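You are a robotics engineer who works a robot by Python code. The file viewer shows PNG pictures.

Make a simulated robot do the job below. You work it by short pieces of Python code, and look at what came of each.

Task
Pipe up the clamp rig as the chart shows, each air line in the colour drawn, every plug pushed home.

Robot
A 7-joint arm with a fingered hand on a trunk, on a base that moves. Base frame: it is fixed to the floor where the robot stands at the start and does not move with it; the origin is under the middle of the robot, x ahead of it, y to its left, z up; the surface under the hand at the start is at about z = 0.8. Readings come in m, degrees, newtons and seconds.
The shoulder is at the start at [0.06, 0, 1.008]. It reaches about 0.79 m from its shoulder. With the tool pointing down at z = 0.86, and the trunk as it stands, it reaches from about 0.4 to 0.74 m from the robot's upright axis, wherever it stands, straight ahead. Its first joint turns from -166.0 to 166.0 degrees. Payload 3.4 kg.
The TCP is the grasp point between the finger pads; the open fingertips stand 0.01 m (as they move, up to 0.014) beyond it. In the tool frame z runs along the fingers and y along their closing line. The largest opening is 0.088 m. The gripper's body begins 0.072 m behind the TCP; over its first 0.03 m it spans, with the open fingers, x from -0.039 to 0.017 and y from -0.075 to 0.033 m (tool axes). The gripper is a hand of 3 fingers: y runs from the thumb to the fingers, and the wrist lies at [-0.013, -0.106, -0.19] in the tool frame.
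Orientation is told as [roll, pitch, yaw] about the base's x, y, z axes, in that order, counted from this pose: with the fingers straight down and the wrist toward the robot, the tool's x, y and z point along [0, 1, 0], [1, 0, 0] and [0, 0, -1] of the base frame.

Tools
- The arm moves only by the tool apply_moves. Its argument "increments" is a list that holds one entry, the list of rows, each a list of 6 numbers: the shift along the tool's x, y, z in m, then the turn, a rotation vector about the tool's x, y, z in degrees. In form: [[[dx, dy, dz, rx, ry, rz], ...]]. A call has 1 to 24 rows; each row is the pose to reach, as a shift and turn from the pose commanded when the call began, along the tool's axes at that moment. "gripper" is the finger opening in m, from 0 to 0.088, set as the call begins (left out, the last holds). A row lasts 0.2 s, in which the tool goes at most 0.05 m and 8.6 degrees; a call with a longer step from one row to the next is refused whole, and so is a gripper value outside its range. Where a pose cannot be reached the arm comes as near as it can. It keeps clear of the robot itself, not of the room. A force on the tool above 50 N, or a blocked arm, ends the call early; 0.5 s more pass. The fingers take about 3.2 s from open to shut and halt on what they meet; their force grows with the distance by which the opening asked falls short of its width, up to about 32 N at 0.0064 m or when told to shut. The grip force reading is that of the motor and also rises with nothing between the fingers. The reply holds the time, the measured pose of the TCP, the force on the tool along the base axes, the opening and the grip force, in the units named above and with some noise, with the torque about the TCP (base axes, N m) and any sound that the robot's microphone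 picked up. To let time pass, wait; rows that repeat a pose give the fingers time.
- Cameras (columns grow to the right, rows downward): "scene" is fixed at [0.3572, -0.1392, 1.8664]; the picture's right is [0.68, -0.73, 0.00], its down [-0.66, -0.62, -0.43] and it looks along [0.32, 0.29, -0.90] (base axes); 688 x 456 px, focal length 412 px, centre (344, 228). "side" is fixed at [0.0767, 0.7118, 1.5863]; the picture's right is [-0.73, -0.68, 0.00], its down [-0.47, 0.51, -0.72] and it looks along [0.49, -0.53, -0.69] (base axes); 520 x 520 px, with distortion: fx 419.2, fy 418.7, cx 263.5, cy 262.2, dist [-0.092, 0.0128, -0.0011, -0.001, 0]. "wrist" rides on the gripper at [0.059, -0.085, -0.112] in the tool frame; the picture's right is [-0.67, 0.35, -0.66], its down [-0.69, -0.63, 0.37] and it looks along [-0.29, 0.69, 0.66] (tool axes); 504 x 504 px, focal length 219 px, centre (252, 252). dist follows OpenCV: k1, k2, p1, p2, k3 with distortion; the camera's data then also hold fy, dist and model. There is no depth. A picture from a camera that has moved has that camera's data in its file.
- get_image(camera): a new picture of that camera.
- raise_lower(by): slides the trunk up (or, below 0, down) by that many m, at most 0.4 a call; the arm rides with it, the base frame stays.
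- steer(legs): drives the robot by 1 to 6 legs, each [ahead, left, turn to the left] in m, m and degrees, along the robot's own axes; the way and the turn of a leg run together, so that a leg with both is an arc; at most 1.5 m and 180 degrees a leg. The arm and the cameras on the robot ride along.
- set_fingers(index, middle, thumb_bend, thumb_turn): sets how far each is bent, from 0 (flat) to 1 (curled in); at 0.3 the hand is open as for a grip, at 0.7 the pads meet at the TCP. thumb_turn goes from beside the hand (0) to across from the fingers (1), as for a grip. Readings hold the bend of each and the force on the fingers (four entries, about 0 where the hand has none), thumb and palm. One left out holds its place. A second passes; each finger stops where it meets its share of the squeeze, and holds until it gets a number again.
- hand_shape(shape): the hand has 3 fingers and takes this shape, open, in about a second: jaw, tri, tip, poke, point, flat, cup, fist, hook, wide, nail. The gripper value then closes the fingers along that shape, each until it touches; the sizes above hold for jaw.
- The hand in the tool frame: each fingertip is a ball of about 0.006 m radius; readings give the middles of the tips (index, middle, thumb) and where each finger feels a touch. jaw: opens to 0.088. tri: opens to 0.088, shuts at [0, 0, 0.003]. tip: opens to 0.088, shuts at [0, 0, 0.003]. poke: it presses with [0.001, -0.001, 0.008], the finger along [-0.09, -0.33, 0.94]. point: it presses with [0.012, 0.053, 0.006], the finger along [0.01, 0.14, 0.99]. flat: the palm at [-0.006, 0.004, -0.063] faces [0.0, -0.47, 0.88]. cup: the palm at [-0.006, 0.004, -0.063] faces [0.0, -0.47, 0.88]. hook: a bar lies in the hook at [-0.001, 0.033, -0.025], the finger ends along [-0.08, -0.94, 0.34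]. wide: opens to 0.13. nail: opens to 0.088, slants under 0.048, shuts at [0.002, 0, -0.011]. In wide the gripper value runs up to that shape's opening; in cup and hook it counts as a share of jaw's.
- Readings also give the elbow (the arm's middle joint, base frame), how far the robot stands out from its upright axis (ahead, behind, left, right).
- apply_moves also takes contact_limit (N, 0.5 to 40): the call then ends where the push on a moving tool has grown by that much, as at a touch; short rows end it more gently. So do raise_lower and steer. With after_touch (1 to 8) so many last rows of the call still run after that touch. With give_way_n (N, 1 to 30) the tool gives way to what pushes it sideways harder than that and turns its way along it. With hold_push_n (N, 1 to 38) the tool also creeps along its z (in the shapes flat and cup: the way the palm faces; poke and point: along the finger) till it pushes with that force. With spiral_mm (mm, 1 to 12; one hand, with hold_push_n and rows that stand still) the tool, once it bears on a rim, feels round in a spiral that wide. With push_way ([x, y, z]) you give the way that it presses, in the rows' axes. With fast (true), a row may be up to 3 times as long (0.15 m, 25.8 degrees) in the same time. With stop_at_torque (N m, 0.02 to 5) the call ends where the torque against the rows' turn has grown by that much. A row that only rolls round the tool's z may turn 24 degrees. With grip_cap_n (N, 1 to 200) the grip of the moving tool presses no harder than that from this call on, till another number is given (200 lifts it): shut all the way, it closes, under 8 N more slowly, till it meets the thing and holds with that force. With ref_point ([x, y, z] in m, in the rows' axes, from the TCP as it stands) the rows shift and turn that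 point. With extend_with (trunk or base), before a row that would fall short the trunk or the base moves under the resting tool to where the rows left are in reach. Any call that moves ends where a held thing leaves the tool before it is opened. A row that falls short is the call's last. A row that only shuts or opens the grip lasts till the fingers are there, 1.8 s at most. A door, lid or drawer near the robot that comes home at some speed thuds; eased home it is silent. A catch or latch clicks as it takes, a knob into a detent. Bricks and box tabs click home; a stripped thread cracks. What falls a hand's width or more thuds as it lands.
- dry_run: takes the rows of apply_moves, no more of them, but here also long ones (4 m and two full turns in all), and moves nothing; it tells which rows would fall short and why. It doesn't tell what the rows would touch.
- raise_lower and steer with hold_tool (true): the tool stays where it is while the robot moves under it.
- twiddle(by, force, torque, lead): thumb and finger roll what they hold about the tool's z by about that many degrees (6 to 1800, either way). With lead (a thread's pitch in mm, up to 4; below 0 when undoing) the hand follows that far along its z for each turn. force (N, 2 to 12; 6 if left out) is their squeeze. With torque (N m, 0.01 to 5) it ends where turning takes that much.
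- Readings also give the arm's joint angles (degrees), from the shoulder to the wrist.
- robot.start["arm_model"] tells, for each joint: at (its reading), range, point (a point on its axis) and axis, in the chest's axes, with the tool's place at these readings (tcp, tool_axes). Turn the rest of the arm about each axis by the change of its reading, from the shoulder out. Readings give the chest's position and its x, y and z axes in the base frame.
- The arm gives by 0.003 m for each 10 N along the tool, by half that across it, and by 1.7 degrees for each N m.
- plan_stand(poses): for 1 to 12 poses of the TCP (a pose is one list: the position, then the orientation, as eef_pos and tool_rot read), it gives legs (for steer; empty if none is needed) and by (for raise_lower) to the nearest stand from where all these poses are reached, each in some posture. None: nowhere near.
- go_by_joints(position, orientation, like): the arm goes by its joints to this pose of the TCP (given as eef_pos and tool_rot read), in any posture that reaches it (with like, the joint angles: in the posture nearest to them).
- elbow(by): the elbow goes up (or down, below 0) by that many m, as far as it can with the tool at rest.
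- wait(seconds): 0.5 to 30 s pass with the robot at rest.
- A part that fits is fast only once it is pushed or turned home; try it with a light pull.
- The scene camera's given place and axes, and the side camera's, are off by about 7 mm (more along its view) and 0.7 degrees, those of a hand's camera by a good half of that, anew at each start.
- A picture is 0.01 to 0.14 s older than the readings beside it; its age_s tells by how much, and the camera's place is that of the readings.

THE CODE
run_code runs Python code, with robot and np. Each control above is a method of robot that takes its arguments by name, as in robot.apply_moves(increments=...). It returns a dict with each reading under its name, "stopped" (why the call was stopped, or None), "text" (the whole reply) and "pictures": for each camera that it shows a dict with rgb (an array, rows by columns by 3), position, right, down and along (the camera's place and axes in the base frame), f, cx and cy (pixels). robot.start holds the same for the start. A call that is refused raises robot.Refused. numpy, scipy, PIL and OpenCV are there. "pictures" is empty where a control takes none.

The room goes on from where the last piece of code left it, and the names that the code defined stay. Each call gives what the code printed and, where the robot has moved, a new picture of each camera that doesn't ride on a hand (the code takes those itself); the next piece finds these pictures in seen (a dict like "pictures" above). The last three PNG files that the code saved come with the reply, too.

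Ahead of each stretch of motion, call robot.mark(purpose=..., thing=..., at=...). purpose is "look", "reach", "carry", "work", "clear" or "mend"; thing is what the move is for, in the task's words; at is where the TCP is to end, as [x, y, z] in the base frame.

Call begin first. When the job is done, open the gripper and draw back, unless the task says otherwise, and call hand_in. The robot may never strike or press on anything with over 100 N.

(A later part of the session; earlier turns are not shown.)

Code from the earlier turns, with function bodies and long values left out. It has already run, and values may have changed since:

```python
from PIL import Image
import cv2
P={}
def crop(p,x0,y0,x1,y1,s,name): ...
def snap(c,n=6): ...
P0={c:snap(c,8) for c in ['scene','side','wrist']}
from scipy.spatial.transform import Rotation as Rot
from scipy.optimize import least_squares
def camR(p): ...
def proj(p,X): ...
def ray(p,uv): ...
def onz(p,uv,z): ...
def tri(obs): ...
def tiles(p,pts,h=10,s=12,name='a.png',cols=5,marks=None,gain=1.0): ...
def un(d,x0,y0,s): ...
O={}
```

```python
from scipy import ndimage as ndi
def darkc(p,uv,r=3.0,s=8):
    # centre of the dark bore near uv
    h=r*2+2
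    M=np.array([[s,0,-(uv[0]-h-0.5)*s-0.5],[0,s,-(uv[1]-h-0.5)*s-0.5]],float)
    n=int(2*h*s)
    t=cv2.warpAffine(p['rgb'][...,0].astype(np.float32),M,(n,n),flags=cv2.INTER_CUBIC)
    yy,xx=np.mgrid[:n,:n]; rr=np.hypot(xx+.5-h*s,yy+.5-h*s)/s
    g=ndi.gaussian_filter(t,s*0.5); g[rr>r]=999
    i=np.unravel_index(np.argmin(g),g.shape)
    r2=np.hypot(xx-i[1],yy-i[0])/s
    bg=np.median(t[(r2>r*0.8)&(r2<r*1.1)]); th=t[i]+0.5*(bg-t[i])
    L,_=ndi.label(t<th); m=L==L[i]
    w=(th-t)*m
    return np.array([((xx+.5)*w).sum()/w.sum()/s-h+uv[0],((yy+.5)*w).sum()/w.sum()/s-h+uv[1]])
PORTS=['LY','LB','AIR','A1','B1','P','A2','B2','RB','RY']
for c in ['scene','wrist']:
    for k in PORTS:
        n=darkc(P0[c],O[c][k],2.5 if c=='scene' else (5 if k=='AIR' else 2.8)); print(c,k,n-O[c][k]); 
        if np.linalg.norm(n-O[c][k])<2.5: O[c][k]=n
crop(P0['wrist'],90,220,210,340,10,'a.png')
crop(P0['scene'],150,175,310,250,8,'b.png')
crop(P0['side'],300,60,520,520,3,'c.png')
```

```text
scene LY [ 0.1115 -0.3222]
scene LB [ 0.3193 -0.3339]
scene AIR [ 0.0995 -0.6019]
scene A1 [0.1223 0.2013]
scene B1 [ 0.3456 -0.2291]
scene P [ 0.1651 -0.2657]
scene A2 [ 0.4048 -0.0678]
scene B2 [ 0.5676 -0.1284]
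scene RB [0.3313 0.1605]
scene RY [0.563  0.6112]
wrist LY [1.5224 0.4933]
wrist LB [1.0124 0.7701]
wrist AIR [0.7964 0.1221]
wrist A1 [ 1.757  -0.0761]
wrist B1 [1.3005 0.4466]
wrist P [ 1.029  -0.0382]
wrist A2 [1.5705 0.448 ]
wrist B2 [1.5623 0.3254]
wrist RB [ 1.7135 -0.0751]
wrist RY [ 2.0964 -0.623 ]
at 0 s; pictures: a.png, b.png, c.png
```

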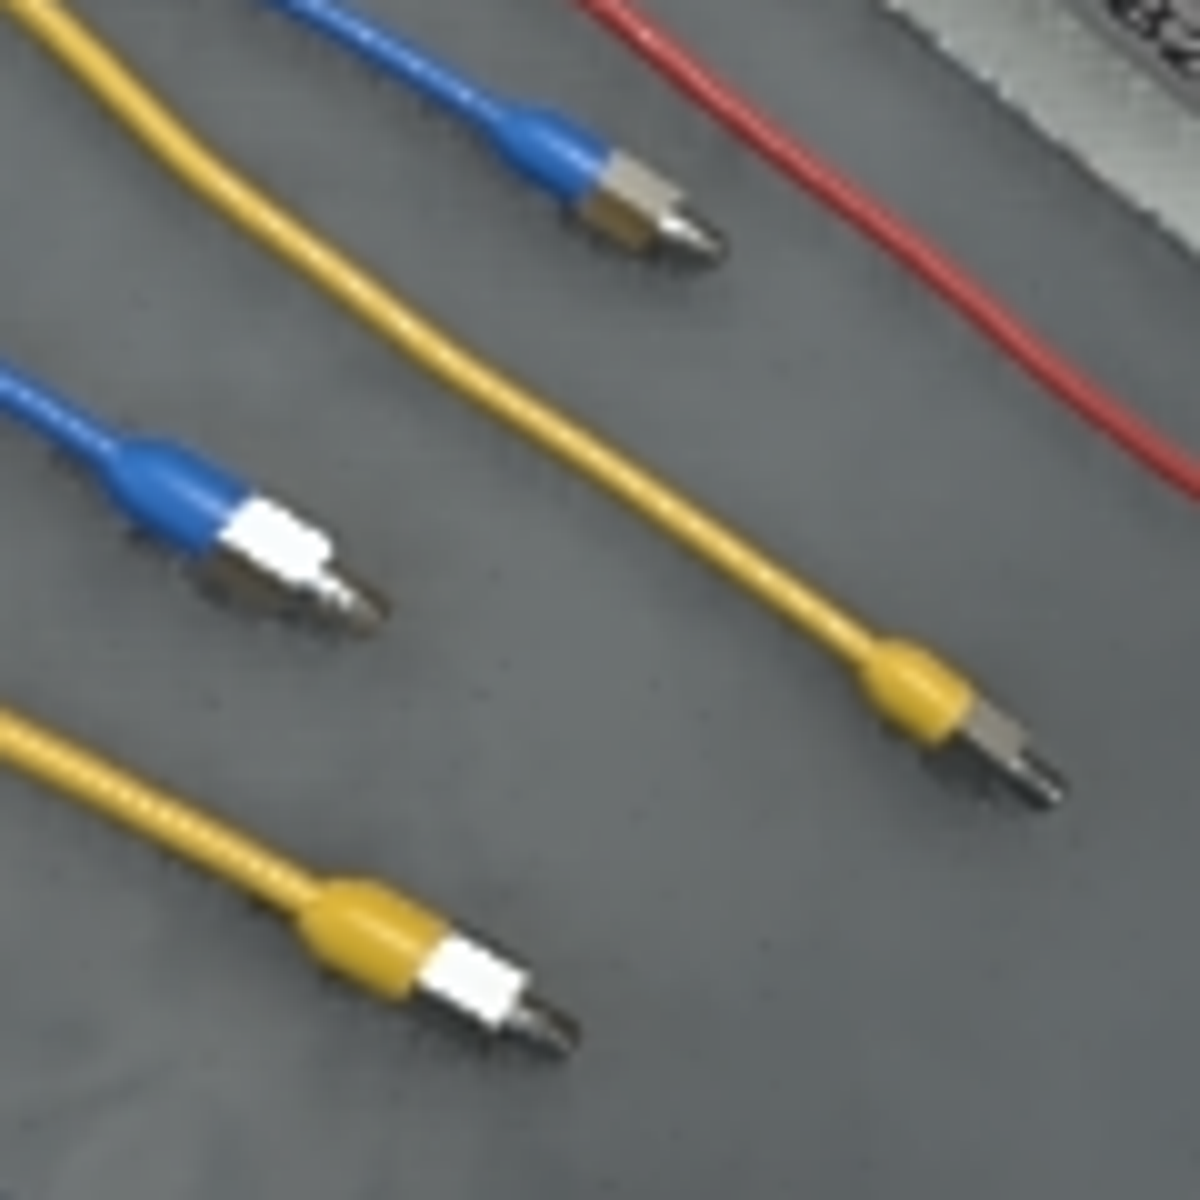

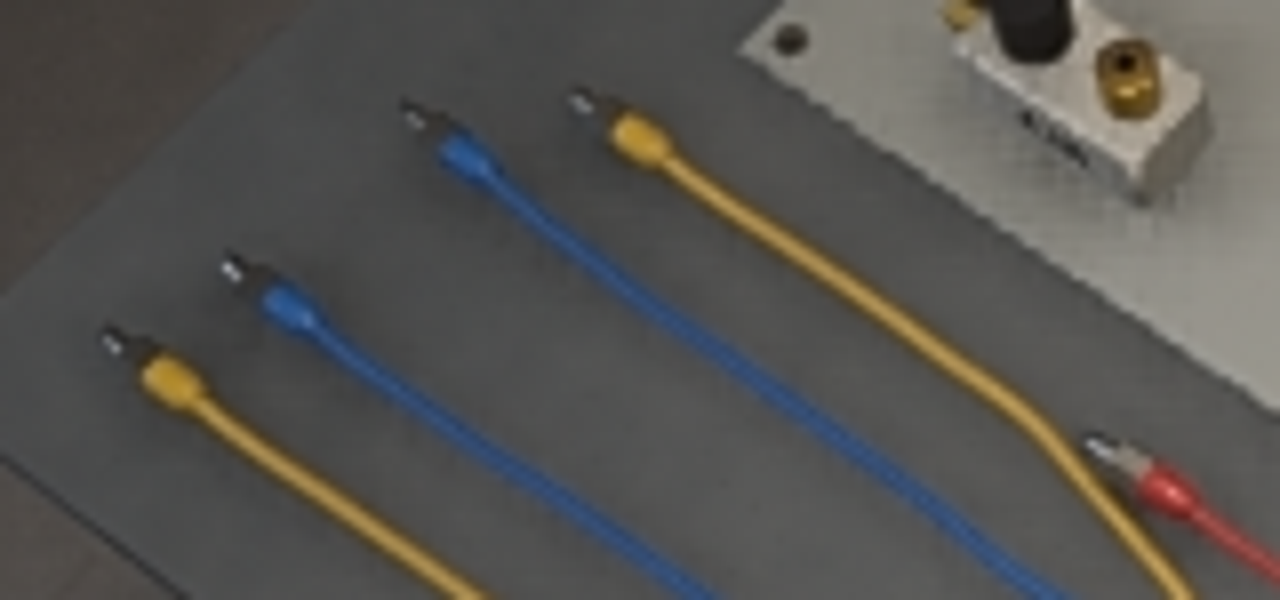

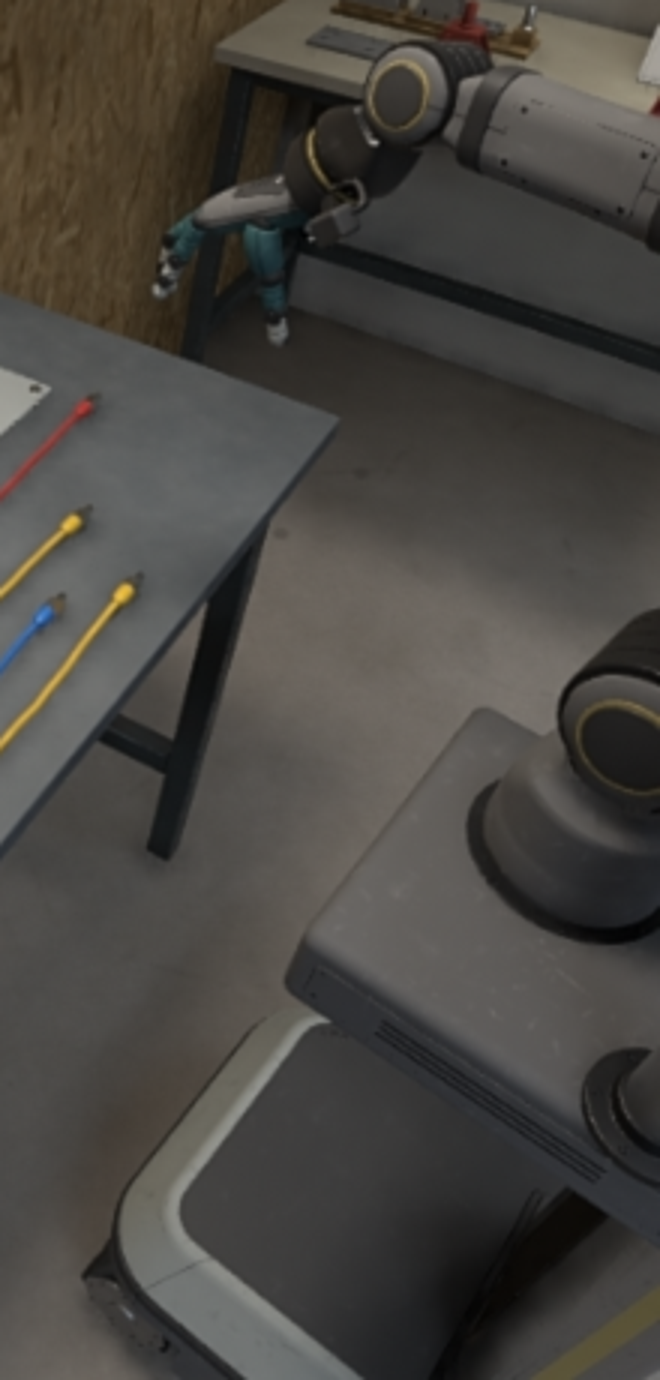

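```python
R0=np.array([[0,1,0],[1,0,0],[0,0,-1.]]).T
def rpy2R(a): return Rot.from_euler('xyz',a,degrees=True).as_matrix()@R0
def R2rpy(R): return Rot.from_matrix(R@R0.T).as_euler('xyz',degrees=True)
def rv(v): return Rot.from_rotvec(v).as_matrix()
def nrm(v): v=np.asarray(v,float); return v/np.linalg.norm(v)
def adj(p,d):
    q=dict(p); R=camR(p); q['position']=p['position']+R@d[:3]; R=R@rv(d[3:6])
    q['right'],q['down'],q['along']=R.T; return q
# plug features: t = tip, j = junction sleeve/metal, b = back of sleeve
O['wrist'].update(un(dict(BaRt=(722,255),BaRj=(594,184),BaRb=(497,125),BbRt=(380,620),BbRj=(226,530),BbRb=(110,460),YaRt=(1060,800),YaRj=(952,720),YaRb=(868,660),YbRt=(572,1042),YbRj=(428,962),YbRb=(305,902)),90,220,10))
O['scene'].update(un(dict(YaLt=(572,92),YaLj=(620,124),YaLb=(670,158),BaLt=(403,106),BaLj=(447,142),BaLb=(495,178),BbLt=(224,258),BbLj=(270,292),BbLb=(318,326),YbLt=(104,331),YbLj=(150,366),YbLb=(203,402),RLt=(1088,437),RLj=(1146,477),RLb=(1196,511)),150,175,8))
O['scene'].update(un(dict(BaRt=(813,677),BaRj=(783,659),YaRt=(904,832),YaRj=(873,809),RRt=(1187,880),RRj=(1153,857),BbRj=(697,757)),140,110,3.5))
O['side'].update(un(dict(YaLt=(494,966),YaLj=(557,905),YaLb=(597,866),BaLt=(473,1128),BaLj=(540,1063),BaLb=(583,1025),BbLt=(635,1297),BbLj=(698,1222),BbLb=(742,1180),YbLt=(709,1414),YbLj=(775,1338),YbLb=(818,1291),RLt=(952,528),RLj=(1001,478),RLb=(1035,447)),50,220,6))
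O['side'].update(un(dict(RRt=(1143,291),YaRt=(1122,591),BaRt=(820,700),BbRt=(1050,825),YbRt=(1255,770)),190,155,8))
VIEWS=[(c,P0[c],O[c]) for c in O]
# rig model: params x,y,yaw,zman,zclamp,zair,zplate + local coords
def rigpts(g):
    c,s=np.cos(g[2]),np.sin(g[2]); f=lambda u,v,z:np.array([g[0]+c*u-s*v,g[1]+s*u+c*v,z])
    L=g[7:]
    return dict(A1=f(0,L[0],g[3]),B1=f(0,L[1],g[3]),P=f(0,0,g[3]),A2=f(0,-L[1],g[3]),B2=f(0,-L[0],g[3]),
      LB=f(L[2],L[3],g[4]),LY=f(L[2],L[3]+L[4],g[4]),RB=f(L[5],L[6],g[4]),RY=f(L[5],L[6]-L[4],g[4]),AIR=f(L[7],L[8],g[5]),
      s1=f(L[9],L[11],g[6]),s2=f(L[10],L[11],g[6]),s3=f(L[9],L[12],g[6]),s4=f(L[10],L[12],g[6]))
g0=np.array([.746,.084,.116,.868,.872,.868,.808,.11,.06,.15,.21,.106,.152,-.087,0,.31,.2,-.04,.45,-.33])
EXTRA=[]  # functions (cal,pts)->residuals
def bundle(verbose=True):
    global CAL,G,PT,FP,ZP
    from collections import Counter
    cnt=Counter(k for _,_,o in VIEWS for k in o); rk=rigpts(g0)
    free=[k for k in cnt if k not in rk and cnt[k]>1]
    X0=[tri([(p,o[k]) for _,p,o in VIEWS if k in o])[0] for k in free]
    wv=[i for i,v in enumerate(VIEWS) if v[0]=='wrist']
    x0=np.concatenate([np.zeros(18),g0,[.81],np.zeros(6*len(wv)),np.ravel(X0)])
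    def unpack(x):
        cal=dict(scene=x[:6],side=x[6:12],wrist=x[12:18]); g=x[18:38]; zp=x[38]; e=x[39:39+6*len(wv)].reshape(-1,6)
        pts=rigpts(g); pts.update(dict(zip(free,x[39+6*len(wv):].reshape(-1,3)))); return cal,g,zp,e,pts
    def res(x,show=False):
        cal,g,zp,e,pts=unpack(x); r=[]
        for c in cal:
            k=0.55 if c=='wrist' else 1
            r+=[cal[c][:3]/(np.array([.004,.004,.007])*k),cal[c][3:]/np.radians(.45*k)]
        r.append((e/np.array([.0003]*3+[np.radians(.06)]*3)).ravel())
        for i,(c,p,o) in enumerate(VIEWS):
            q=adj(p,cal[c]+(e[wv.index(i)] if c=='wrist' else 0)); ks=[k for k in o if k in pts]
            d=proj(q,np.array([pts[k] for k in ks]))-np.array([o[k] for k in ks])
            w=np.array([.25 if k in rk else .5 for k in ks])[:,None]
            r.append((d/w).ravel())
            if show: print(i,c,len(ks),'rms %.2f'%np.sqrt((d**2).mean()),{k:np.round(v,1) for k,v in zip(ks,d) if abs(v).max()>.8})
        r.append(np.array([(pts[k][2]-zp)/.001 for k in free if k[-1] in 'tjb']))
        for f in EXTRA:
            v=np.ravel(f(cal,pts,zp)); r.append(v)
            if show: print('extra',v)
        return np.concatenate(r)
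    s=least_squares(res,x0,loss='soft_l1',f_scale=2.,x_scale='jac')
    CAL,G,ZP,e,PT=unpack(s.x); 
    if verbose:
        res(s.x,True); sd=np.sqrt(np.diag(np.linalg.inv(s.jac.T@s.jac)))
        for i,c in enumerate(CAL): print(c,CAL[c][:3]*1000,np.degrees(CAL[c][3:]),'sd',sd[6*i:6*i+3]*1000)
        print('G',G,'sd',sd[18:22]*1000,'zplug',ZP)
bundle()
for k,v in PT.items(): print(k,v)
C0={c:adj(P0[c],CAL[c]) for c in P0}
for k in ['BaR','BbR','YaR','YbR','BaL','BbL','YaL','YbL','RL']:
    c='wrist' if k[-1]=='R' else 'side'
    t,j,b=[onz(C0[c],O[c][k+e],ZP) for e in 'tjb']; print(k,j,'len',np.linalg.norm(t-j),np.linalg.norm(j-b),'az',np.degrees(np.arctan2(*(t-b)[1::-1])))
print('table corners',onz(C0['side'],(300+339/3,60+418/3),ZP-.007),onz(C0['scene'],(141,224),ZP-.007),onz(C0['scene'],(591,265),ZP-.007))
for z in [.8,.83,.854]: print('platform',z,onz(C0['side'],(300+482/3,60+708/3),z),onz(C0['side'],(300+303/3,60+945/3),z),onz(C0['scene'],(187,386),z))
print('chart',tri([(C0['scene'],(580,111)),(C0['side'],(204,36))]),tri([(C0['scene'],(507,211)),(C0['side'],(222,149))]),tri([(C0['scene'],(333,113)),(C0['side'],(78,238))]))
```

```text
0 scene 35 rms 0.27 {}
1 side 34 rms 0.18 {}
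2 wrist 18 rms 0.12 {}
scene [-0.5965  1.0418  4.8065] [-0.056  0.17   0.402] sd [3.0712 3.0215 4.5055]
side [-2.3433  2.1323 -0.0174] [ 0.0754  0.2507 -0.1641] sd [3.2634 3.0951 5.2437]
wrist [ 1.261   0.2326 -1.3103] [-0.0135 -0.1189 -0.3691] sd [2.0154 1.985  3.2145]
G [ 0.7458  0.0817  0.1158  0.867   0.8721  0.8665  0.8054  0.1109  0.0605  0.1513  0.2088  0.1067  0.1515 -0.0879  0.0003  0.3105  0.2068 -0.0407  0.4495
 -0.3277] sd [4.1686 2.5643 3.5236 4.3418] zplug 0.8065385150080716
A1 [0.7329 0.1919 0.867 ]
B1 [0.7388 0.1419 0.867 ]
P [0.7458 0.0817 0.867 ]
A2 [0.7528 0.0216 0.867 ]
B2 [ 0.7586 -0.0284  0.867 ]
LB [0.8719 0.3067 0.8721]
LY [0.8596 0.4127 0.8721]
RB [0.9064 0.0119 0.8721]
RY [ 0.9187 -0.0941  0.8721]
AIR [0.7102 0.3902 0.8665]
s1 [0.8993 0.5521 0.8054]
s2 [0.6534 0.5235 0.8054]
s3 [ 0.9891 -0.2199  0.8054]
s4 [ 0.7432 -0.2485  0.8054]
YaLt [0.5818 0.5664 0.806 ]
YaLj [0.5846 0.538  0.8072]
YaLb [0.5882 0.517  0.8063]
BaLt [0.5357 0.6076 0.8062]
BaLj [0.5375 0.579  0.8074]
BaLb [0.5397 0.5587 0.8062]
BbLt [0.4504 0.6057 0.8059]
BbLj [0.4541 0.5773 0.8074]
BbLb [0.4564 0.5571 0.8063]
YbLt [0.4035 0.6131 0.8062]
YbLj [0.4065 0.5848 0.8074]
YbLb [0.4097 0.5642 0.806 ]
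RLt [0.6134 0.322  0.806 ]
RLj [0.6166 0.293  0.8071]
RLb [0.6192 0.2713 0.8069]
BaRt [0.618  0.0012 0.8066]
BaRj [0.6119 0.0274 0.8063]
YaRt [ 0.5759 -0.1212  0.8067]
YaRj [ 0.5738 -0.0938  0.8066]
RRt [ 0.6854 -0.2871  0.8064]
BbRj [0.516  0.0242 0.8066]
BbRt [ 0.5201 -0.0035  0.8064]
YbRt [ 0.4848 -0.0748  0.8064]
BaR [0.6111 0.0276 0.8065] len 0.027297739617163804 0.020196711161700544 az -75.8896194950901
BbR [0.5161 0.0241 0.8065] len 0.027853454675500773 0.020194505883496822 az -82.18345249237942
YaR [ 0.5738 -0.094   0.8065] len 0.028061628991271848 0.020790642586451632 az -85.69427303963795
YbR [ 0.4816 -0.0478  0.8065] len 0.02714602223595154 0.021318488026290376 az -81.82297421889568
BaL [0.5385 0.578  0.8065] len 0.0300840594759996 0.018888612968499613 az 95.24802562195761
BbL [0.4548 0.5764 0.8065] len 0.03019377425550471 0.019128318575739545 az 97.46256713066697
YaL [0.5849 0.5369 0.8065] len 0.03035076830771965 0.019890721017857285 az 97.88108540917182
YbL [0.4071 0.5839 0.8065] len 0.02977539530481204 0.019372070736005675 az 96.83019634036947
RL [0.6174 0.2916 0.8065] len 0.032012755657139194 0.021303798011199842 az 97.95657574732115
table corners [ 0.4718 -0.4413  0.7995] [0.3464 0.6433 0.7995] [ 1.1057 -0.3686  0.7995]
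platform 0.8 [ 0.1749 -0.1405  0.8   ] [0.1752 0.167  0.8   ] [0.1634 0.1986 0.8   ]
platform 0.83 [ 0.1711 -0.1078  0.83  ] [0.1715 0.1879 0.83  ] [0.1689 0.1891 0.83  ]
platform 0.854 [ 0.1681 -0.0817  0.854 ] [0.1685 0.2047 0.854 ] [0.1733 0.1815 0.854 ]
chart (array([ 1.0574, -0.1043,  1.25  ]), [array([-0. ,  0.3]), array([-0.3, -0.3])]) (array([ 1.0188, -0.1104,  0.9055]), [array([-0. ,  0.2]), array([-0.2, -0.1])]) (array([0.9481, 0.4486, 0.9111]), [array([ 0.1, -0.5]), array([0.3, 0.2])])
at 0 s; pictures: none, as the robot has not moved
```

```python
AM=robot.start['arm_model']; Q0=np.array(AM['at']); RNG=np.array(AM['range']); AP=np.array(AM['point']); AX=np.array([nrm(a) for a in AM['axis']])
TA=np.array(AM['tool_axes']).T; TC=np.array(AM['tcp'])
def rod(a,t):
    K=np.array([[0,-a[2],a[1]],[a[2],0,-a[0]],[-a[1],a[0],0]]); return np.eye(3)+np.sin(t)*K+(1-np.cos(t))*K@K
def fk(q,full=False):
    R=np.eye(3);t=np.zeros(3);ps=[];ax=[]
    for i in range(7):
        ps.append(R@AP[i]+t); ax.append(R@AX[i])
        Ri=rod(AX[i],np.radians(q[i]-Q0[i])); t=t+R@(AP[i]-Ri@AP[i]); R=R@Ri
    return (R@TC+t,R@TA,np.array(ps),np.array(ax)) if full else (R@TC+t,R@TA)
def ik(p,R,st,q0,n=80,kn=0.02):
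    Rb=rod([0,0,1],np.radians(st[2])); p=Rb.T@(p-np.array([st[0],st[1],st[3]])); R=Rb.T@R
    q=np.array(q0,float); mid=RNG.mean(1); hw=(RNG[:,1]-RNG[:,0])/2
    for it in range(n):
        a,B,ps,ax=fk(q,True); e=np.r_[p-a,0.3*Rot.from_matrix(R@B.T).as_rotvec()]
        J=np.vstack([np.cross(ax,a-ps).T,0.3*ax.T]); Jp=J.T@np.linalg.inv(J@J.T+1e-4*np.eye(6))
        g=-(q-mid)/hw*np.array([.3,.3,2,.3,.5,.5,.5])
        dq=Jp@e+(np.eye(7)-Jp@J)@g*kn
        dq*=min(1,0.2/max(abs(dq).max(),1e-9)); q=np.clip(q+np.degrees(dq),RNG[:,0],RNG[:,1])
    return q,np.linalg.norm(e)
UP=np.array([0,0,1.])
def azv(a): return np.array([np.cos(np.radians(a)),np.sin(np.radians(a)),0])
def Rgrasp(az,th,sg):
    # plug tip points along az; sg=-1: tip toward tool -x, +1: toward +x
    d=azv(az);t=np.radians(th); z=-UP*np.cos(t)+d*np.sin(t); x=sg*(d*np.cos(t)+UP*np.sin(t)); return np.array([x,np.cross(z,x),z]).T
def Rins(h,th,sg):
    t=np.radians(th);H=azv(h); z=-UP*np.sin(t)+H*np.cos(t); x=-sg*(UP*np.cos(t)+H*np.sin(t)); return np.array([x,np.cross(z,x),z]).T
def slerp(A,B,s): return rv(Rot.from_matrix(B@A.T).as_rotvec()*s)@A
def simpath(way,st,q0,p0,Ra,show=True):
    q=np.array(q0);out=[]
    for name,p,R in way:
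        p=np.array(p,float); n=int(max(np.linalg.norm(p-p0)/.03,np.degrees(Rot.from_matrix(R@Ra.T).magnitude())/6))+1; em=0;tr=0
        for s in np.linspace(0,1,n+1)[1:]:
            qn,e=ik(p0+(p-p0)*s,slerp(Ra,R,s),st,q,8); em=max(em,e); tr=max(tr,abs(qn-q).max()); q=qn
        p0,Ra=p,R; out.append((name,q,em))
        if show: print('%-6s'%name,np.round(q).astype(int),'err %.4f end %.4f step %.0f'%(em,e,tr))
    return out
way=[('BaR',(.611,.028,.812),Rgrasp(-76,20,-1)),('RB',(.906,.012,.89),Rins(55,20,-1)),('BaL',(.57,.39,.812),Rgrasp(110,18,1)),('A2',(.753,.022,.885),Rins(-10,18,1)),
('YaR',(.574,-.094,.812),Rgrasp(-86,20,-1)),('RY',(.919,-.094,.89),Rins(50,20,-1)),('YaL',(.59,.37,.812),Rgrasp(105,18,1)),('B2',(.759,-.028,.885),Rins(-10,18,1)),
('BbR',(.516,.024,.812),Rgrasp(-82,20,-1)),('LB',(.872,.307,.89),Rins(45,20,-1)),('BbL',(.46,.55,.812),Rgrasp(110,18,1)),('A1',(.733,.192,.885),Rins(-10,18,1)),
('YbR',(.482,-.048,.812),Rgrasp(-82,20,-1)),('LY',(.86,.413,.89),Rins(40,20,-1)),('YbL',(.41,.58,.812),Rgrasp(110,18,1)),('B1',(.739,.142,.885),Rins(-10,18,1)),
('RR',(.68,-.26,.812),Rgrasp(-80,20,-1)),('P',(.746,.082,.885),Rins(15,20,-1)),('RL',(.617,.29,.812),Rgrasp(100,18,1)),('AIR',(.71,.39,.885),Rins(-10,18,1))]
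for st in [(.18,.05,0,1.008),(.17,.18,0,1.008)]:
    print(st); q,e=ik(np.array([.45+st[0],-.06+st[1],1.1]),R0,st,Q0)
    simpath(way,st,q,np.array([.45+st[0],-.06+st[1],1.1]),R0)
print(robot.plan_stand(poses=[list(map(float,list(p)+list(R2rpy(R)))) for _,p,R in way[:8]])['text'])
print(robot.plan_stand(poses=[list(map(float,list(p)+list(R2rpy(R)))) for _,p,R in way[8:]])['text'])
```

```text
(0.18, 0.05, 0, 1.008)
BaR    [  31   13   32  142 -139   20  113] err 0.0013 end 0.0000 step 65
RB     [  55   89   78   75 -122    5  114] err 0.0001 end 0.0001 step 7
BaL    [  16   56   69  120 -116   39  111] err 0.0000 end 0.0000 step 7
A2     [  85   86   79  122 -164    9   -6] err 0.0233 end 0.0000 step 17
YaR    [ 106   78   85  144 -127   59   42] err 0.0000 end 0.0000 step 6
RY     [ 57  94  82  60 -44  11  30] err 0.0000 end 0.0000 step 7
YaL    [-38  26   2 120  22  -7   8] err 0.0000 end 0.0000 step 13
B2     [ 10  35 -17 116 -60 -66 -47] err 0.0000 end 0.0000 step 5
BbR    [  6 -18  10 147  53 -14 -65] err 0.2132 end 0.2132 step 17
LB     [-14  54  16  82  34 -38  41] err 0.1456 end 0.0000 step 16
BbL    [-64  38   8  99 102 -22 -56] err 0.0000 end 0.0000 step 15
A1     [-27  28 -14 129 -19 -54 -64] err 0.0000 end 0.0000 step 8
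YbR    [ 29 -84   6 147  20  40 -52] err 0.4286 end 0.4108 step 24
LY     [-34  65   8  60  66 -41  22] err 0.4619 end 0.0000 step 67
YbL    [-64  42  17  95 100 -31 -54] err 0.0000 end 0.0000 step 10
B1     [-18  28 -15 129 -30 -57 -61] err 0.0000 end 0.0000 step 9
RR     [  31   38  -11   98 -100  -22   55] err 0.0000 end 0.0000 step 18
P      [ -2  32  15 126  45 -63  56] err 0.0000 end 0.0000 step 9
RL     [-19  23  10 126   1  -9  22] err 0.0000 end 0.0000 step 5
AIR    [-76  44 -37 109  18 -37 -64] err 0.0000 end 0.0000 step 10
(0.17, 0.18, 0, 1.008)
BaR    [   9   18  -17  133  129   18 -169] err 0.0000 end 0.0000 step 33
RB     [ 32  72  10  47  88  39 -37] err 0.0000 end 0.0000 step 16
BaL    [ -12   17   10  135  134   15 -124] err 0.0000 end 0.0000 step 11
A2     [ -23   94  -84  105  164  108 -172] err 0.0550 end 0.0550 step 15
YaR    [ -15   46  -66  125  114   48 -137] err 0.0340 end 0.0000 step 6
RY     [ 34  85  -2  21  85  44 -19] err 0.0317 end 0.0317 step 23
YaL    [ -11   18    8  134  136   14 -124] err 0.0092 end 0.0000 step 17
B2     [ -12   94  -85   94  164  109 -172] err 0.0549 end 0.0518 step 14
BbR    [ -53   49  -85  147  124   54 -139] err 0.0520 end 0.0520 step 7
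LB     [-37  55 -37  93 164  34 -70] err 0.0806 end 0.0806 step 7
BbL    [-104   29  -46  129  157    9 -102] err 0.0609 end 0.0000 step 6
A1     [ -60   90  -80  127  164   93 -172] err 0.0576 end 0.0576 step 6
YbR    [ -28   56  -83  146  120   70 -147] err 0.0421 end 0.0000 step 5
LY     [-70  87 -76  85 164  14  -5] err 0.0399 end 0.0050 step 17
YbL    [-130   44  -64  128  112   13  -37] err 0.0005 end 0.0000 step 9
B1     [ -49   91  -81  123  164  100 -172] err 0.0577 end 0.0577 step 9
RR     [  26   68  -49   61   93   53 -110] err 0.0365 end 0.0000 step 12
P      [   3   31   -6  132  164   56 -105] err 0.1989 end 0.1989 step 8
RL     [ -11   19   -7  133  113   21 -107] err 0.1709 end 0.0000 step 8
AIR    [ -96   87  -79  127  164   58 -172] err 0.0560 end 0.0560 step 11
legs: [[0.225, -0.075, 0.0]]
by: -0.2
legs: [[0.3, 0.075, 0.0]]
by: -0.3
at 0 s; pictures: scene, side
```

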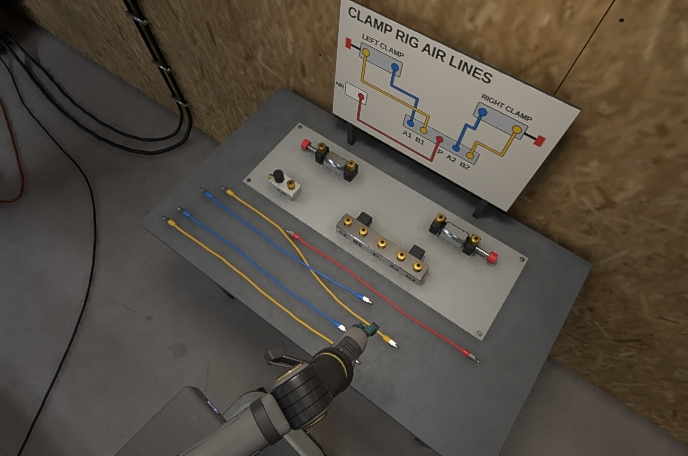

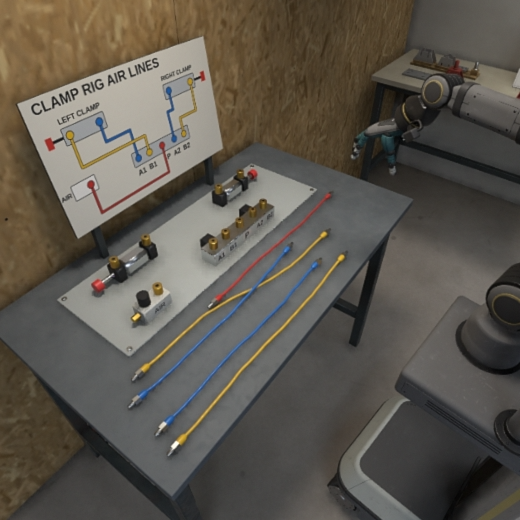

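```python
for st,w in [((.17,-.02,0,1.09),way[:8]),((.16,-.04,0,1.10),way[:8]),((.13,.22,0,1.09),way[8:16]+way[18:]+[('RR',(.66,-.12,.812),Rgrasp(-85,20,-1)),way[17]])]:
    print(st); q,e=ik(np.array(w[0][1]),w[0][2],st,[0,30,0,120,0,-30,0],200)
    simpath(w,st,q,np.array(w[0][1]),w[0][2])
```

```text
(0.17, -0.02, 0, 1.09)
BaR    [-26  34 -10 134  31 -27 -34] err 0.0000 end 0.0000 step 0
RB     [ 37  84  53  70 -43 -17  55] err 0.0000 end 0.0000 step 7
BaL    [-50  48  -1 101  24 -10  10] err 0.0000 end 0.0000 step 9
A2     [-23  52 -28 117 -29 -73 -52] err 0.0000 end 0.0000 step 4
YaR    [ -3  31 -10 142  12 -33 -26] err 0.0000 end 0.0000 step 4
RY     [ 49 102  78  59 -70   0  54] err 0.0001 end 0.0001 step 14
YaL    [-49  48  -2 102  29 -11   8] err 0.0000 end 0.0000 step 16
B2     [-12  53 -27 114 -37 -74 -51] err 0.0000 end 0.0000 step 4
(0.16, -0.04, 0, 1.1)
BaR    [-30  37 -11 129  36 -26 -35] err 0.0000 end 0.0000 step 0
RB     [ 34  87  54  65 -41 -17  52] err 0.0000 end 0.0000 step 7
BaL    [-53  53  -4  94  26  -8  11] err 0.0000 end 0.0000 step 9
A2     [-27  56 -30 114 -24 -72 -50] err 0.0000 end 0.0000 step 5
YaR    [ -8  34 -10 139  18 -33 -27] err 0.0000 end 0.0000 step 4
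RY     [ 45 102  77  55 -66  -2  52] err 0.0001 end 0.0001 step 15
YaL    [-52  53  -6  95  31  -8   9] err 0.0000 end 0.0000 step 16
B2     [-17  56 -29 112 -33 -74 -50] err 0.0000 end 0.0000 step 4
(0.13, 0.22, 0, 1.09)
BbR    [ 30  33  -6 136 -29 -32 -18] err 0.0000 end 0.0000 step 0
LB     [ 15  72  29  73  -5 -33  52] err 0.0000 end 0.0000 step 7
BbL    [-38  37  11 128  19 -27  11] err 0.0000 end 0.0000 step 7
A1     [ -5  53 -22 109 -42 -72 -52] err 0.0000 end 0.0000 step 5
YbR    [ 36  36 -16 130 -53 -36  -4] err 0.0000 end 0.0000 step 6
LY     [ -6  71  20  69  25 -40  43] err 0.0000 end 0.0000 step 9
YbL    [-50  37  10 129  33 -29   8] err 0.0000 end 0.0000 step 9
B1     [  2  55 -24 103 -49 -73 -48] err 0.0000 end 0.0000 step 7
RL     [ 22  42  20 119 -51 -17  38] err 0.0000 end 0.0000 step 6
AIR    [-31  49 -15 115 -11 -61 -64] err 0.0000 end 0.0000 step 7
RR     [  43   56    5   83 -101  -11   52] err 0.0000 end 0.0000 step 35
P      [ 33  56  21 108   9 -58  57] err 0.0000 end 0.0000 step 9
at 0 s; pictures: none, as the robot has not moved
```

```python
LAST=robot.start
def show(r,full=False):
    global LAST; LAST=r
    if full: print(r['text']); return r
    skip=('clock','shape','bend','elbow','trunk travel','robot x','stands out','chest','fingertips')
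    print(' | '.join(l for l in r['text'].split('\n') if not l.startswith(skip)), '| stopped:',r['stopped']); return r
robot.mark(purpose='reach',thing='blue air line plug',at=[0.611,0.028,0.812])
show(robot.steer(legs=[[0.17,-0.02,0]]),True)
W1=snap('wrist',8)
show(robot.raise_lower(by=0.08),True)
W2=snap('wrist',8)
crop(W1,0,0,504,504,2,'a.png')
```

```text
clock: 1.7
eef_pos: [0.622, -0.0818, 1.1006]
tool_rot: [-0.1, 0.1, 0.0]
contact_force: [-0.1, 0.9, -1.1]
torque: [-0.01, -0.01, 0.06]
grip_width: 0.0879
gripper_force: 0.1
shape: jaw
bend: [0.3, 0.3, 0.3, 0.97]
finger forces: [0.1, 0.0, 0.0, 0.0, 0.0, 0.0]
fingertips: [[0.0046, 0.0487, 0.002], [-0.0091, 0.0501, 0.0034], [0.0001, -0.0499, 0.001]]
joint angles: [7.3, -11.1, -6.4, 103.6, 9.1, 51.6, -17.4]
elbow: [0.2128, -0.02, 1.2692]
trunk travel left (down, up): [-0.481, 0.109]
robot x, y, heading: [0.1739, -0.0185, 0.2]
stands out: [0.515, 0.265, 0.253, 0.253]
chest position: [0.1693, -0.0197, 1.0078]
chest axes: [[1.0, 0.0, 0.0004], [0.0, 1.0, -0.0004], [-0.0004, 0.0004, 1.0]]
clock: 3.3
eef_pos: [0.6204, -0.0815, 1.1797]
tool_rot: [0.0, 0.1, 0.0]
contact_force: [-0.6, 0.8, -0.9]
torque: [0.01, 0.03, 0.0]
grip_width: 0.0879
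gripper_force: 0.0
shape: jaw
bend: [0.3, 0.3, 0.3, 0.97]
finger forces: [0.1, 0.0, 0.1, 0.0, 0.0, 0.1]
fingertips: [[0.0046, 0.0487, 0.002], [-0.0091, 0.0501, 0.0034], [0.0001, -0.0499, 0.001]]
joint angles: [7.5, -11.2, -6.3, 103.8, 9.2, 51.6, -17.5]
elbow: [0.2131, -0.0204, 1.3478]
trunk travel left (down, up): [-0.561, 0.029]
robot x, y, heading: [0.1737, -0.0185, 0.2]
stands out: [0.515, 0.265, 0.253, 0.253]
chest position: [0.1692, -0.0197, 1.0873]
chest axes: [[1.0, 0.0, 0.0005], [0.0, 1.0, -0.0005], [-0.0005, 0.0005, 1.0]]
at 3 s; pictures: scene, side, a.png
```

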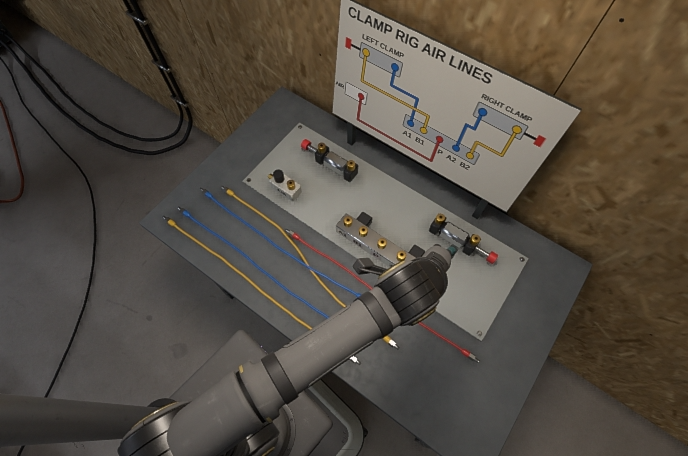

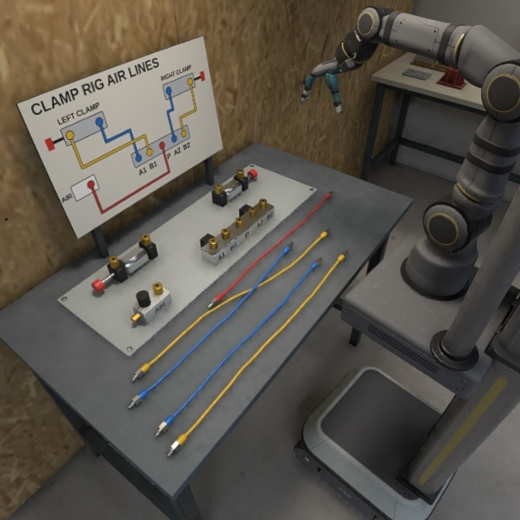

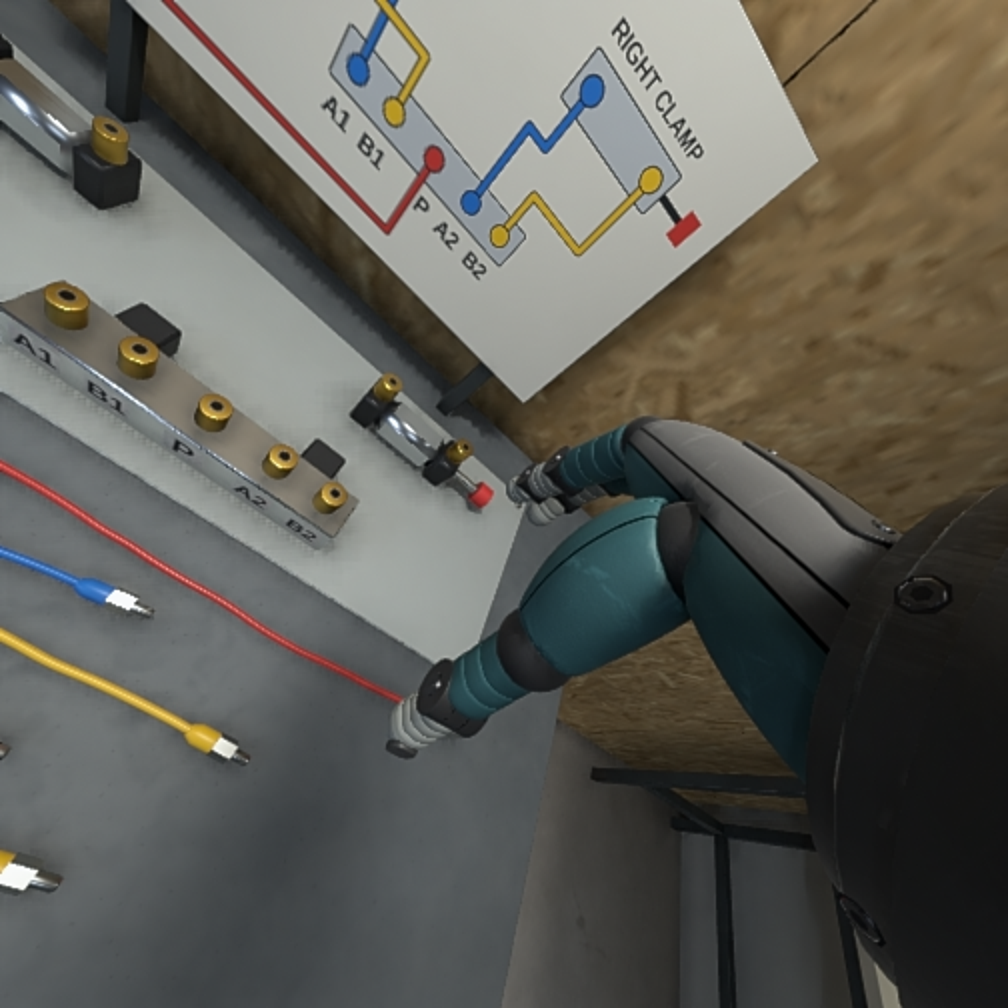

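```python
def findports(W,keys,name='a.png'):
    q=adj(W,CAL['wrist']); o={}
    for k in keys:
        uv=proj(q,PT[k]); dep=(PT[k]-q['position'])@q['along']
        if dep>0.03 and 8<uv[0]<496 and 8<uv[1]<496:
            o[k]=darkc(W,uv,float(np.clip(219*0.0062/dep,2.5,12)))
    if name and o: tiles(W,o,12,8,name)
    return o
o1=findports(W1,PORTS,'a.png');o2=findports(W2,PORTS,'b.png')
VIEWS+=[('wrist',W1,o1),('wrist',W2,o2)]
bundle()
def stand(): 
    c=LAST['chest position']; a=LAST['chest axes'][0]; return (c[0],c[1],np.degrees(np.arctan2(a[1],a[0])),c[2])
Rg=Rgrasp(-76,18,-1); pp=np.array([.611,.035,.895])
q,e=ik(pp,Rg,stand(),[-26,34,-10,134,31,-27,-34],100); print(q,e)
qa=np.array(LAST['joint angles'])
for s in np.linspace(0,1,6): print(fk(qa+(q-qa)*s)[0]+LAST['chest position'])
```

```text
0 scene 35 rms 0.27 {}
1 side 34 rms 0.18 {}
2 wrist 18 rms 0.12 {}
3 wrist 8 rms 0.06 {}
4 wrist 8 rms 0.07 {}
scene [-1.3457  1.4069  8.2187] [-0.1174  0.1117  0.3855] sd [3.0014 2.9499 3.4585]
side [-1.0284  1.661   2.8808] [ 0.0275  0.2685 -0.238 ] sd [2.908  2.7851 4.1304]
wrist [ 1.4118 -0.2119 -1.8961] [-0.0746 -0.2429 -0.3893] sd [2.0334 1.9414 3.1349]
G [ 0.7428  0.0822  0.1165  0.8677  0.8724  0.8674  0.8063  0.1103  0.0602  0.1508  0.2077  0.1065  0.151  -0.0873  0.0003  0.3092  0.2058 -0.0405  0.4475
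 -0.3263] sd [3.0234 2.3305 2.753  3.2071] zplug 0.8077098956541331
[-33.2437  14.2327 -18.0162 136.8548  57.2352 -14.2541 -63.3367] 1.9847044647198446e-05
[ 0.621  -0.0832  1.1793]
[ 0.655  -0.0302  1.1235]
[0.6702 0.0142 1.0654]
[0.6673 0.0429 1.005 ]
[0.647  0.0507 0.9457]
[0.611 0.035 0.895]
at 3 s; pictures: a.png, b.png
```

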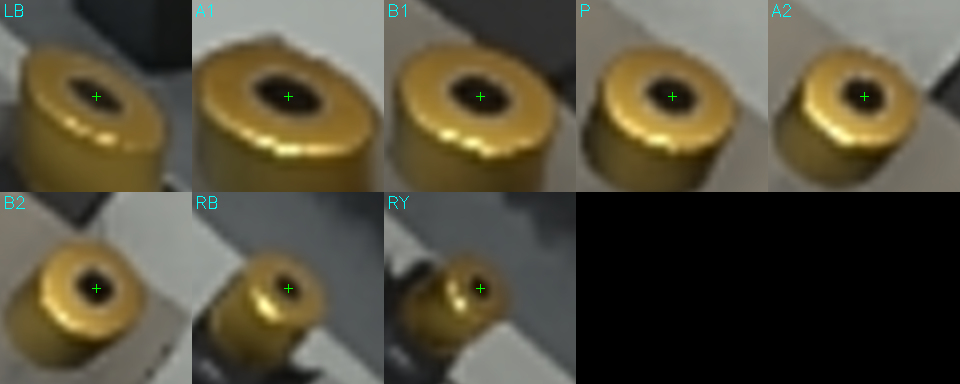

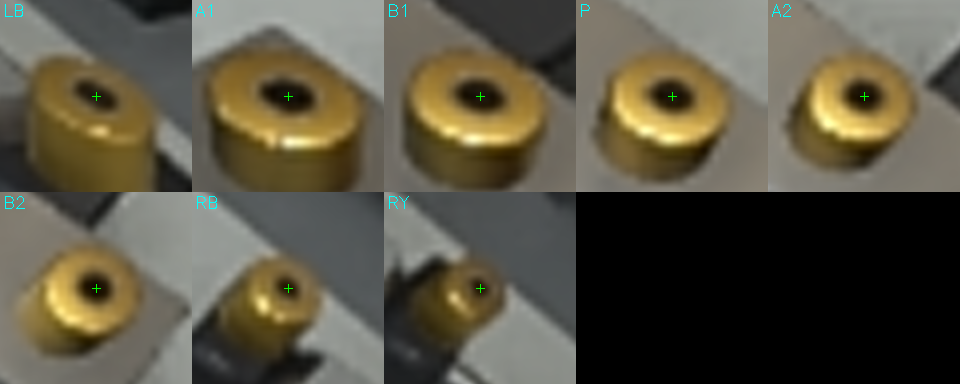

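```python
L=lambda v:[float(x) for x in v]
pp=np.array([.609,.035,.875])
q,e=ik(pp,Rg,stand(),[-26,34,-10,134,31,-27,-34],30); print(q)
show(robot.go_by_joints(position=L(pp),orientation=L(R2rpy(Rg)),like=L(q)),True)
W3=snap('wrist',8)
crop(W3,0,0,504,504,2,'a.png')
print(R2rpy(Rg))
```

```text
[-33.3565  18.4787 -17.9233 136.9882  44.4682 -16.2436 -49.0094]
clock: 5.5
eef_pos: [0.6089, 0.0353, 0.8737]
tool_rot: [-18.2, 0.0, 13.9]
contact_force: [0.1, 0.0, 0.8]
torque: [0.0, 0.01, 0.01]
grip_width: 0.088
gripper_force: 0.1
shape: jaw
bend: [0.3, 0.3, 0.3, 0.97]
finger forces: [0.0, 0.1, 0.1, 0.0, 0.0, 0.1]
fingertips: [[0.0046, 0.0487, 0.002], [-0.0091, 0.0501, 0.0034], [0.0001, -0.0499, 0.001]]
joint angles: [-33.8, 18.7, -18.3, 136.9, 45.0, -16.3, -49.3]
elbow: [0.3293, 0.0343, 1.3223]
trunk travel left (down, up): [-0.561, 0.029]
robot x, y, heading: [0.1737, -0.0185, 0.2]
stands out: [0.503, 0.265, 0.254, 0.253]
chest position: [0.1694, -0.0194, 1.0873]
chest axes: [[1.0, 0.0, 0.0004], [0.0, 1.0, -0.0007], [-0.0004, 0.0007, 1.0]]
[-18.   0.  14.]
at 6 s; pictures: scene, side, a.png
```

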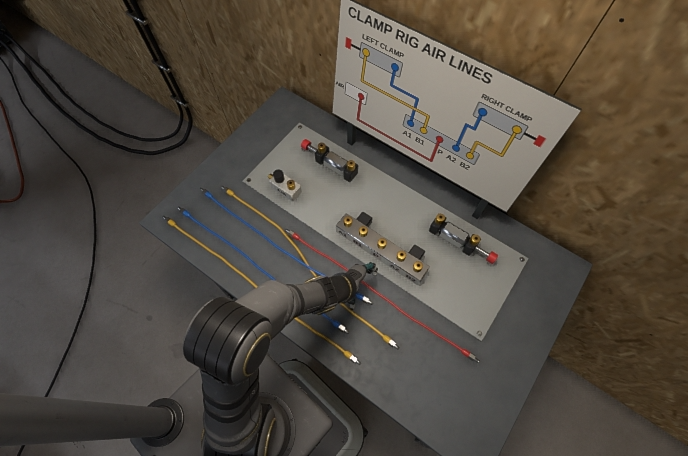

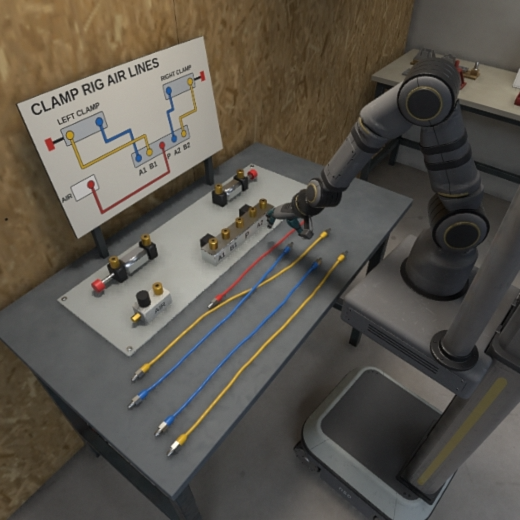

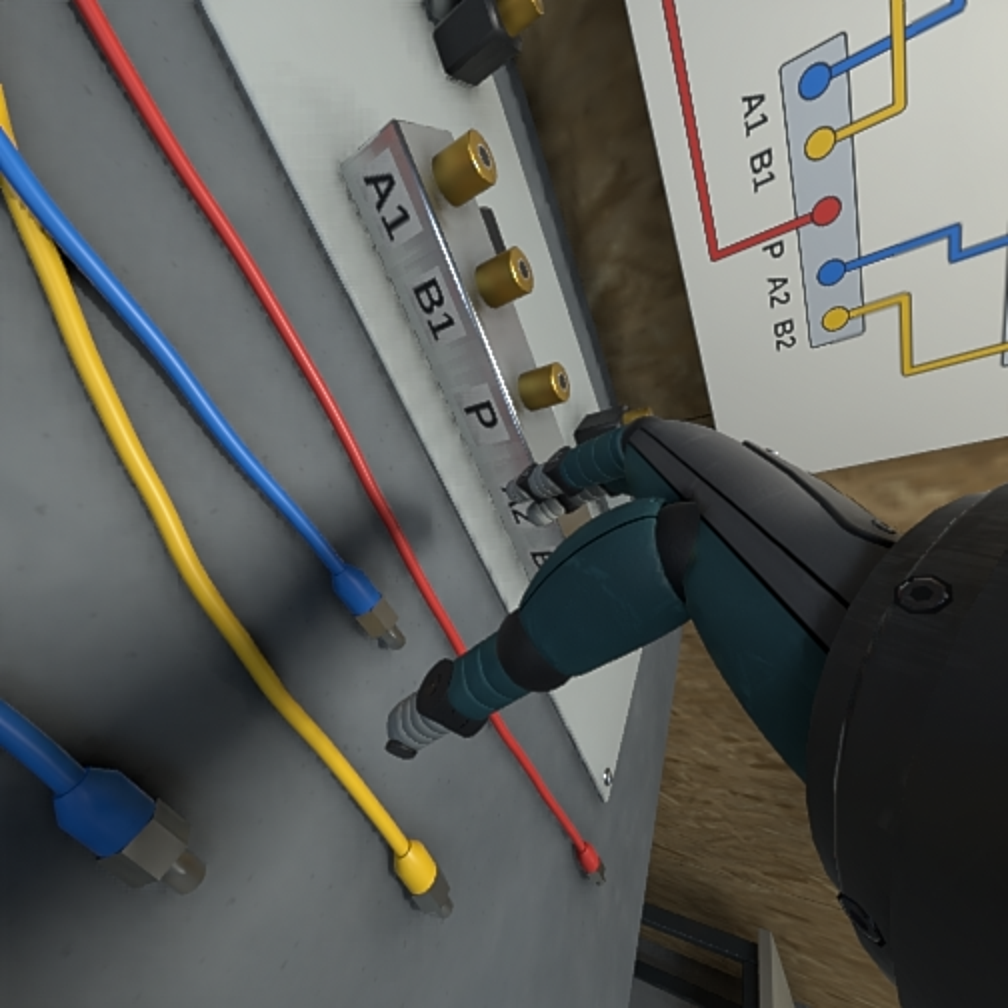

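```python
def view(p,c,h=40,s=12,gain=1.0,gam=1.0):
    a=np.clip(255*(np.clip(p['rgb']*gain,0,255)/255)**gam,0,255).astype(np.uint8)
    M=np.array([[s,0,-(c[0]-h-0.5)*s-0.5],[0,s,-(c[1]-h-0.5)*s-0.5]],float)
    t=cv2.warpAffine(a,M,(int(2*h*s),int(2*h*s)),flags=cv2.INTER_CUBIC)
    return t,(lambda uv:(np.asarray(uv)-np.asarray(c)+h)*s)
def pose(r=None):
    r=r or LAST; return np.array(r['eef_pos']),rpy2R(r['tool_rot'])
def ring(c,d,r,n=24,ph=0):
    u=np.cross(d,UP if abs(d[2])<.9 else [1,0,0]);u=nrm(u);v=np.cross(d,u);t=np.linspace(0,2*np.pi,n,endpoint=False)+ph
    return c+r*(np.outer(np.cos(t),u)+np.outer(np.sin(t),v))
def poly(t,pts,col): cv2.polylines(t,[np.round((np.asarray(pts)-.5)*16).astype(np.int32)],True,col,1,cv2.LINE_AA,4)
o3=findports(W3,['A1','B1','P'],'b.png')
q=adj(W3,CAL['wrist']);p,R=pose()
t,f=view(W3,(225,305),80,8,gam=.8)
for ft in LAST['fingertips']:
    X=p+R@np.array(ft); poly(t,f(proj(q,ring(X,nrm(X-q['position']),.006))),(0,255,0))
for k in ['BaRt','BaRj']: cv2.drawMarker(t,tuple(f(proj(q,PT[k])).astype(int)),(255,0,0),0,8)
Image.fromarray(t).save('a.png')
t,f=view(W1,(55,300),30,16);t2,f=view(W1,(105,372),30,16);t3,f=view(W1,(20,437),30,16);t4,f=view(W3,(65,412),48,10,gam=.7)
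Image.fromarray(np.vstack([np.hstack([t,t2]),np.hstack([t3,t4])])).save('c.png')
print(R.T@(W3['position']-p),R.T@camR(W3))
```

```text
[ 0.0591 -0.0849 -0.1151] [[-0.6676 -0.6873 -0.2861]
 [ 0.3505 -0.6292  0.6937]
 [-0.6568  0.3628  0.661 ]]
at 6 s; pictures: b.png, a.png, c.png
```

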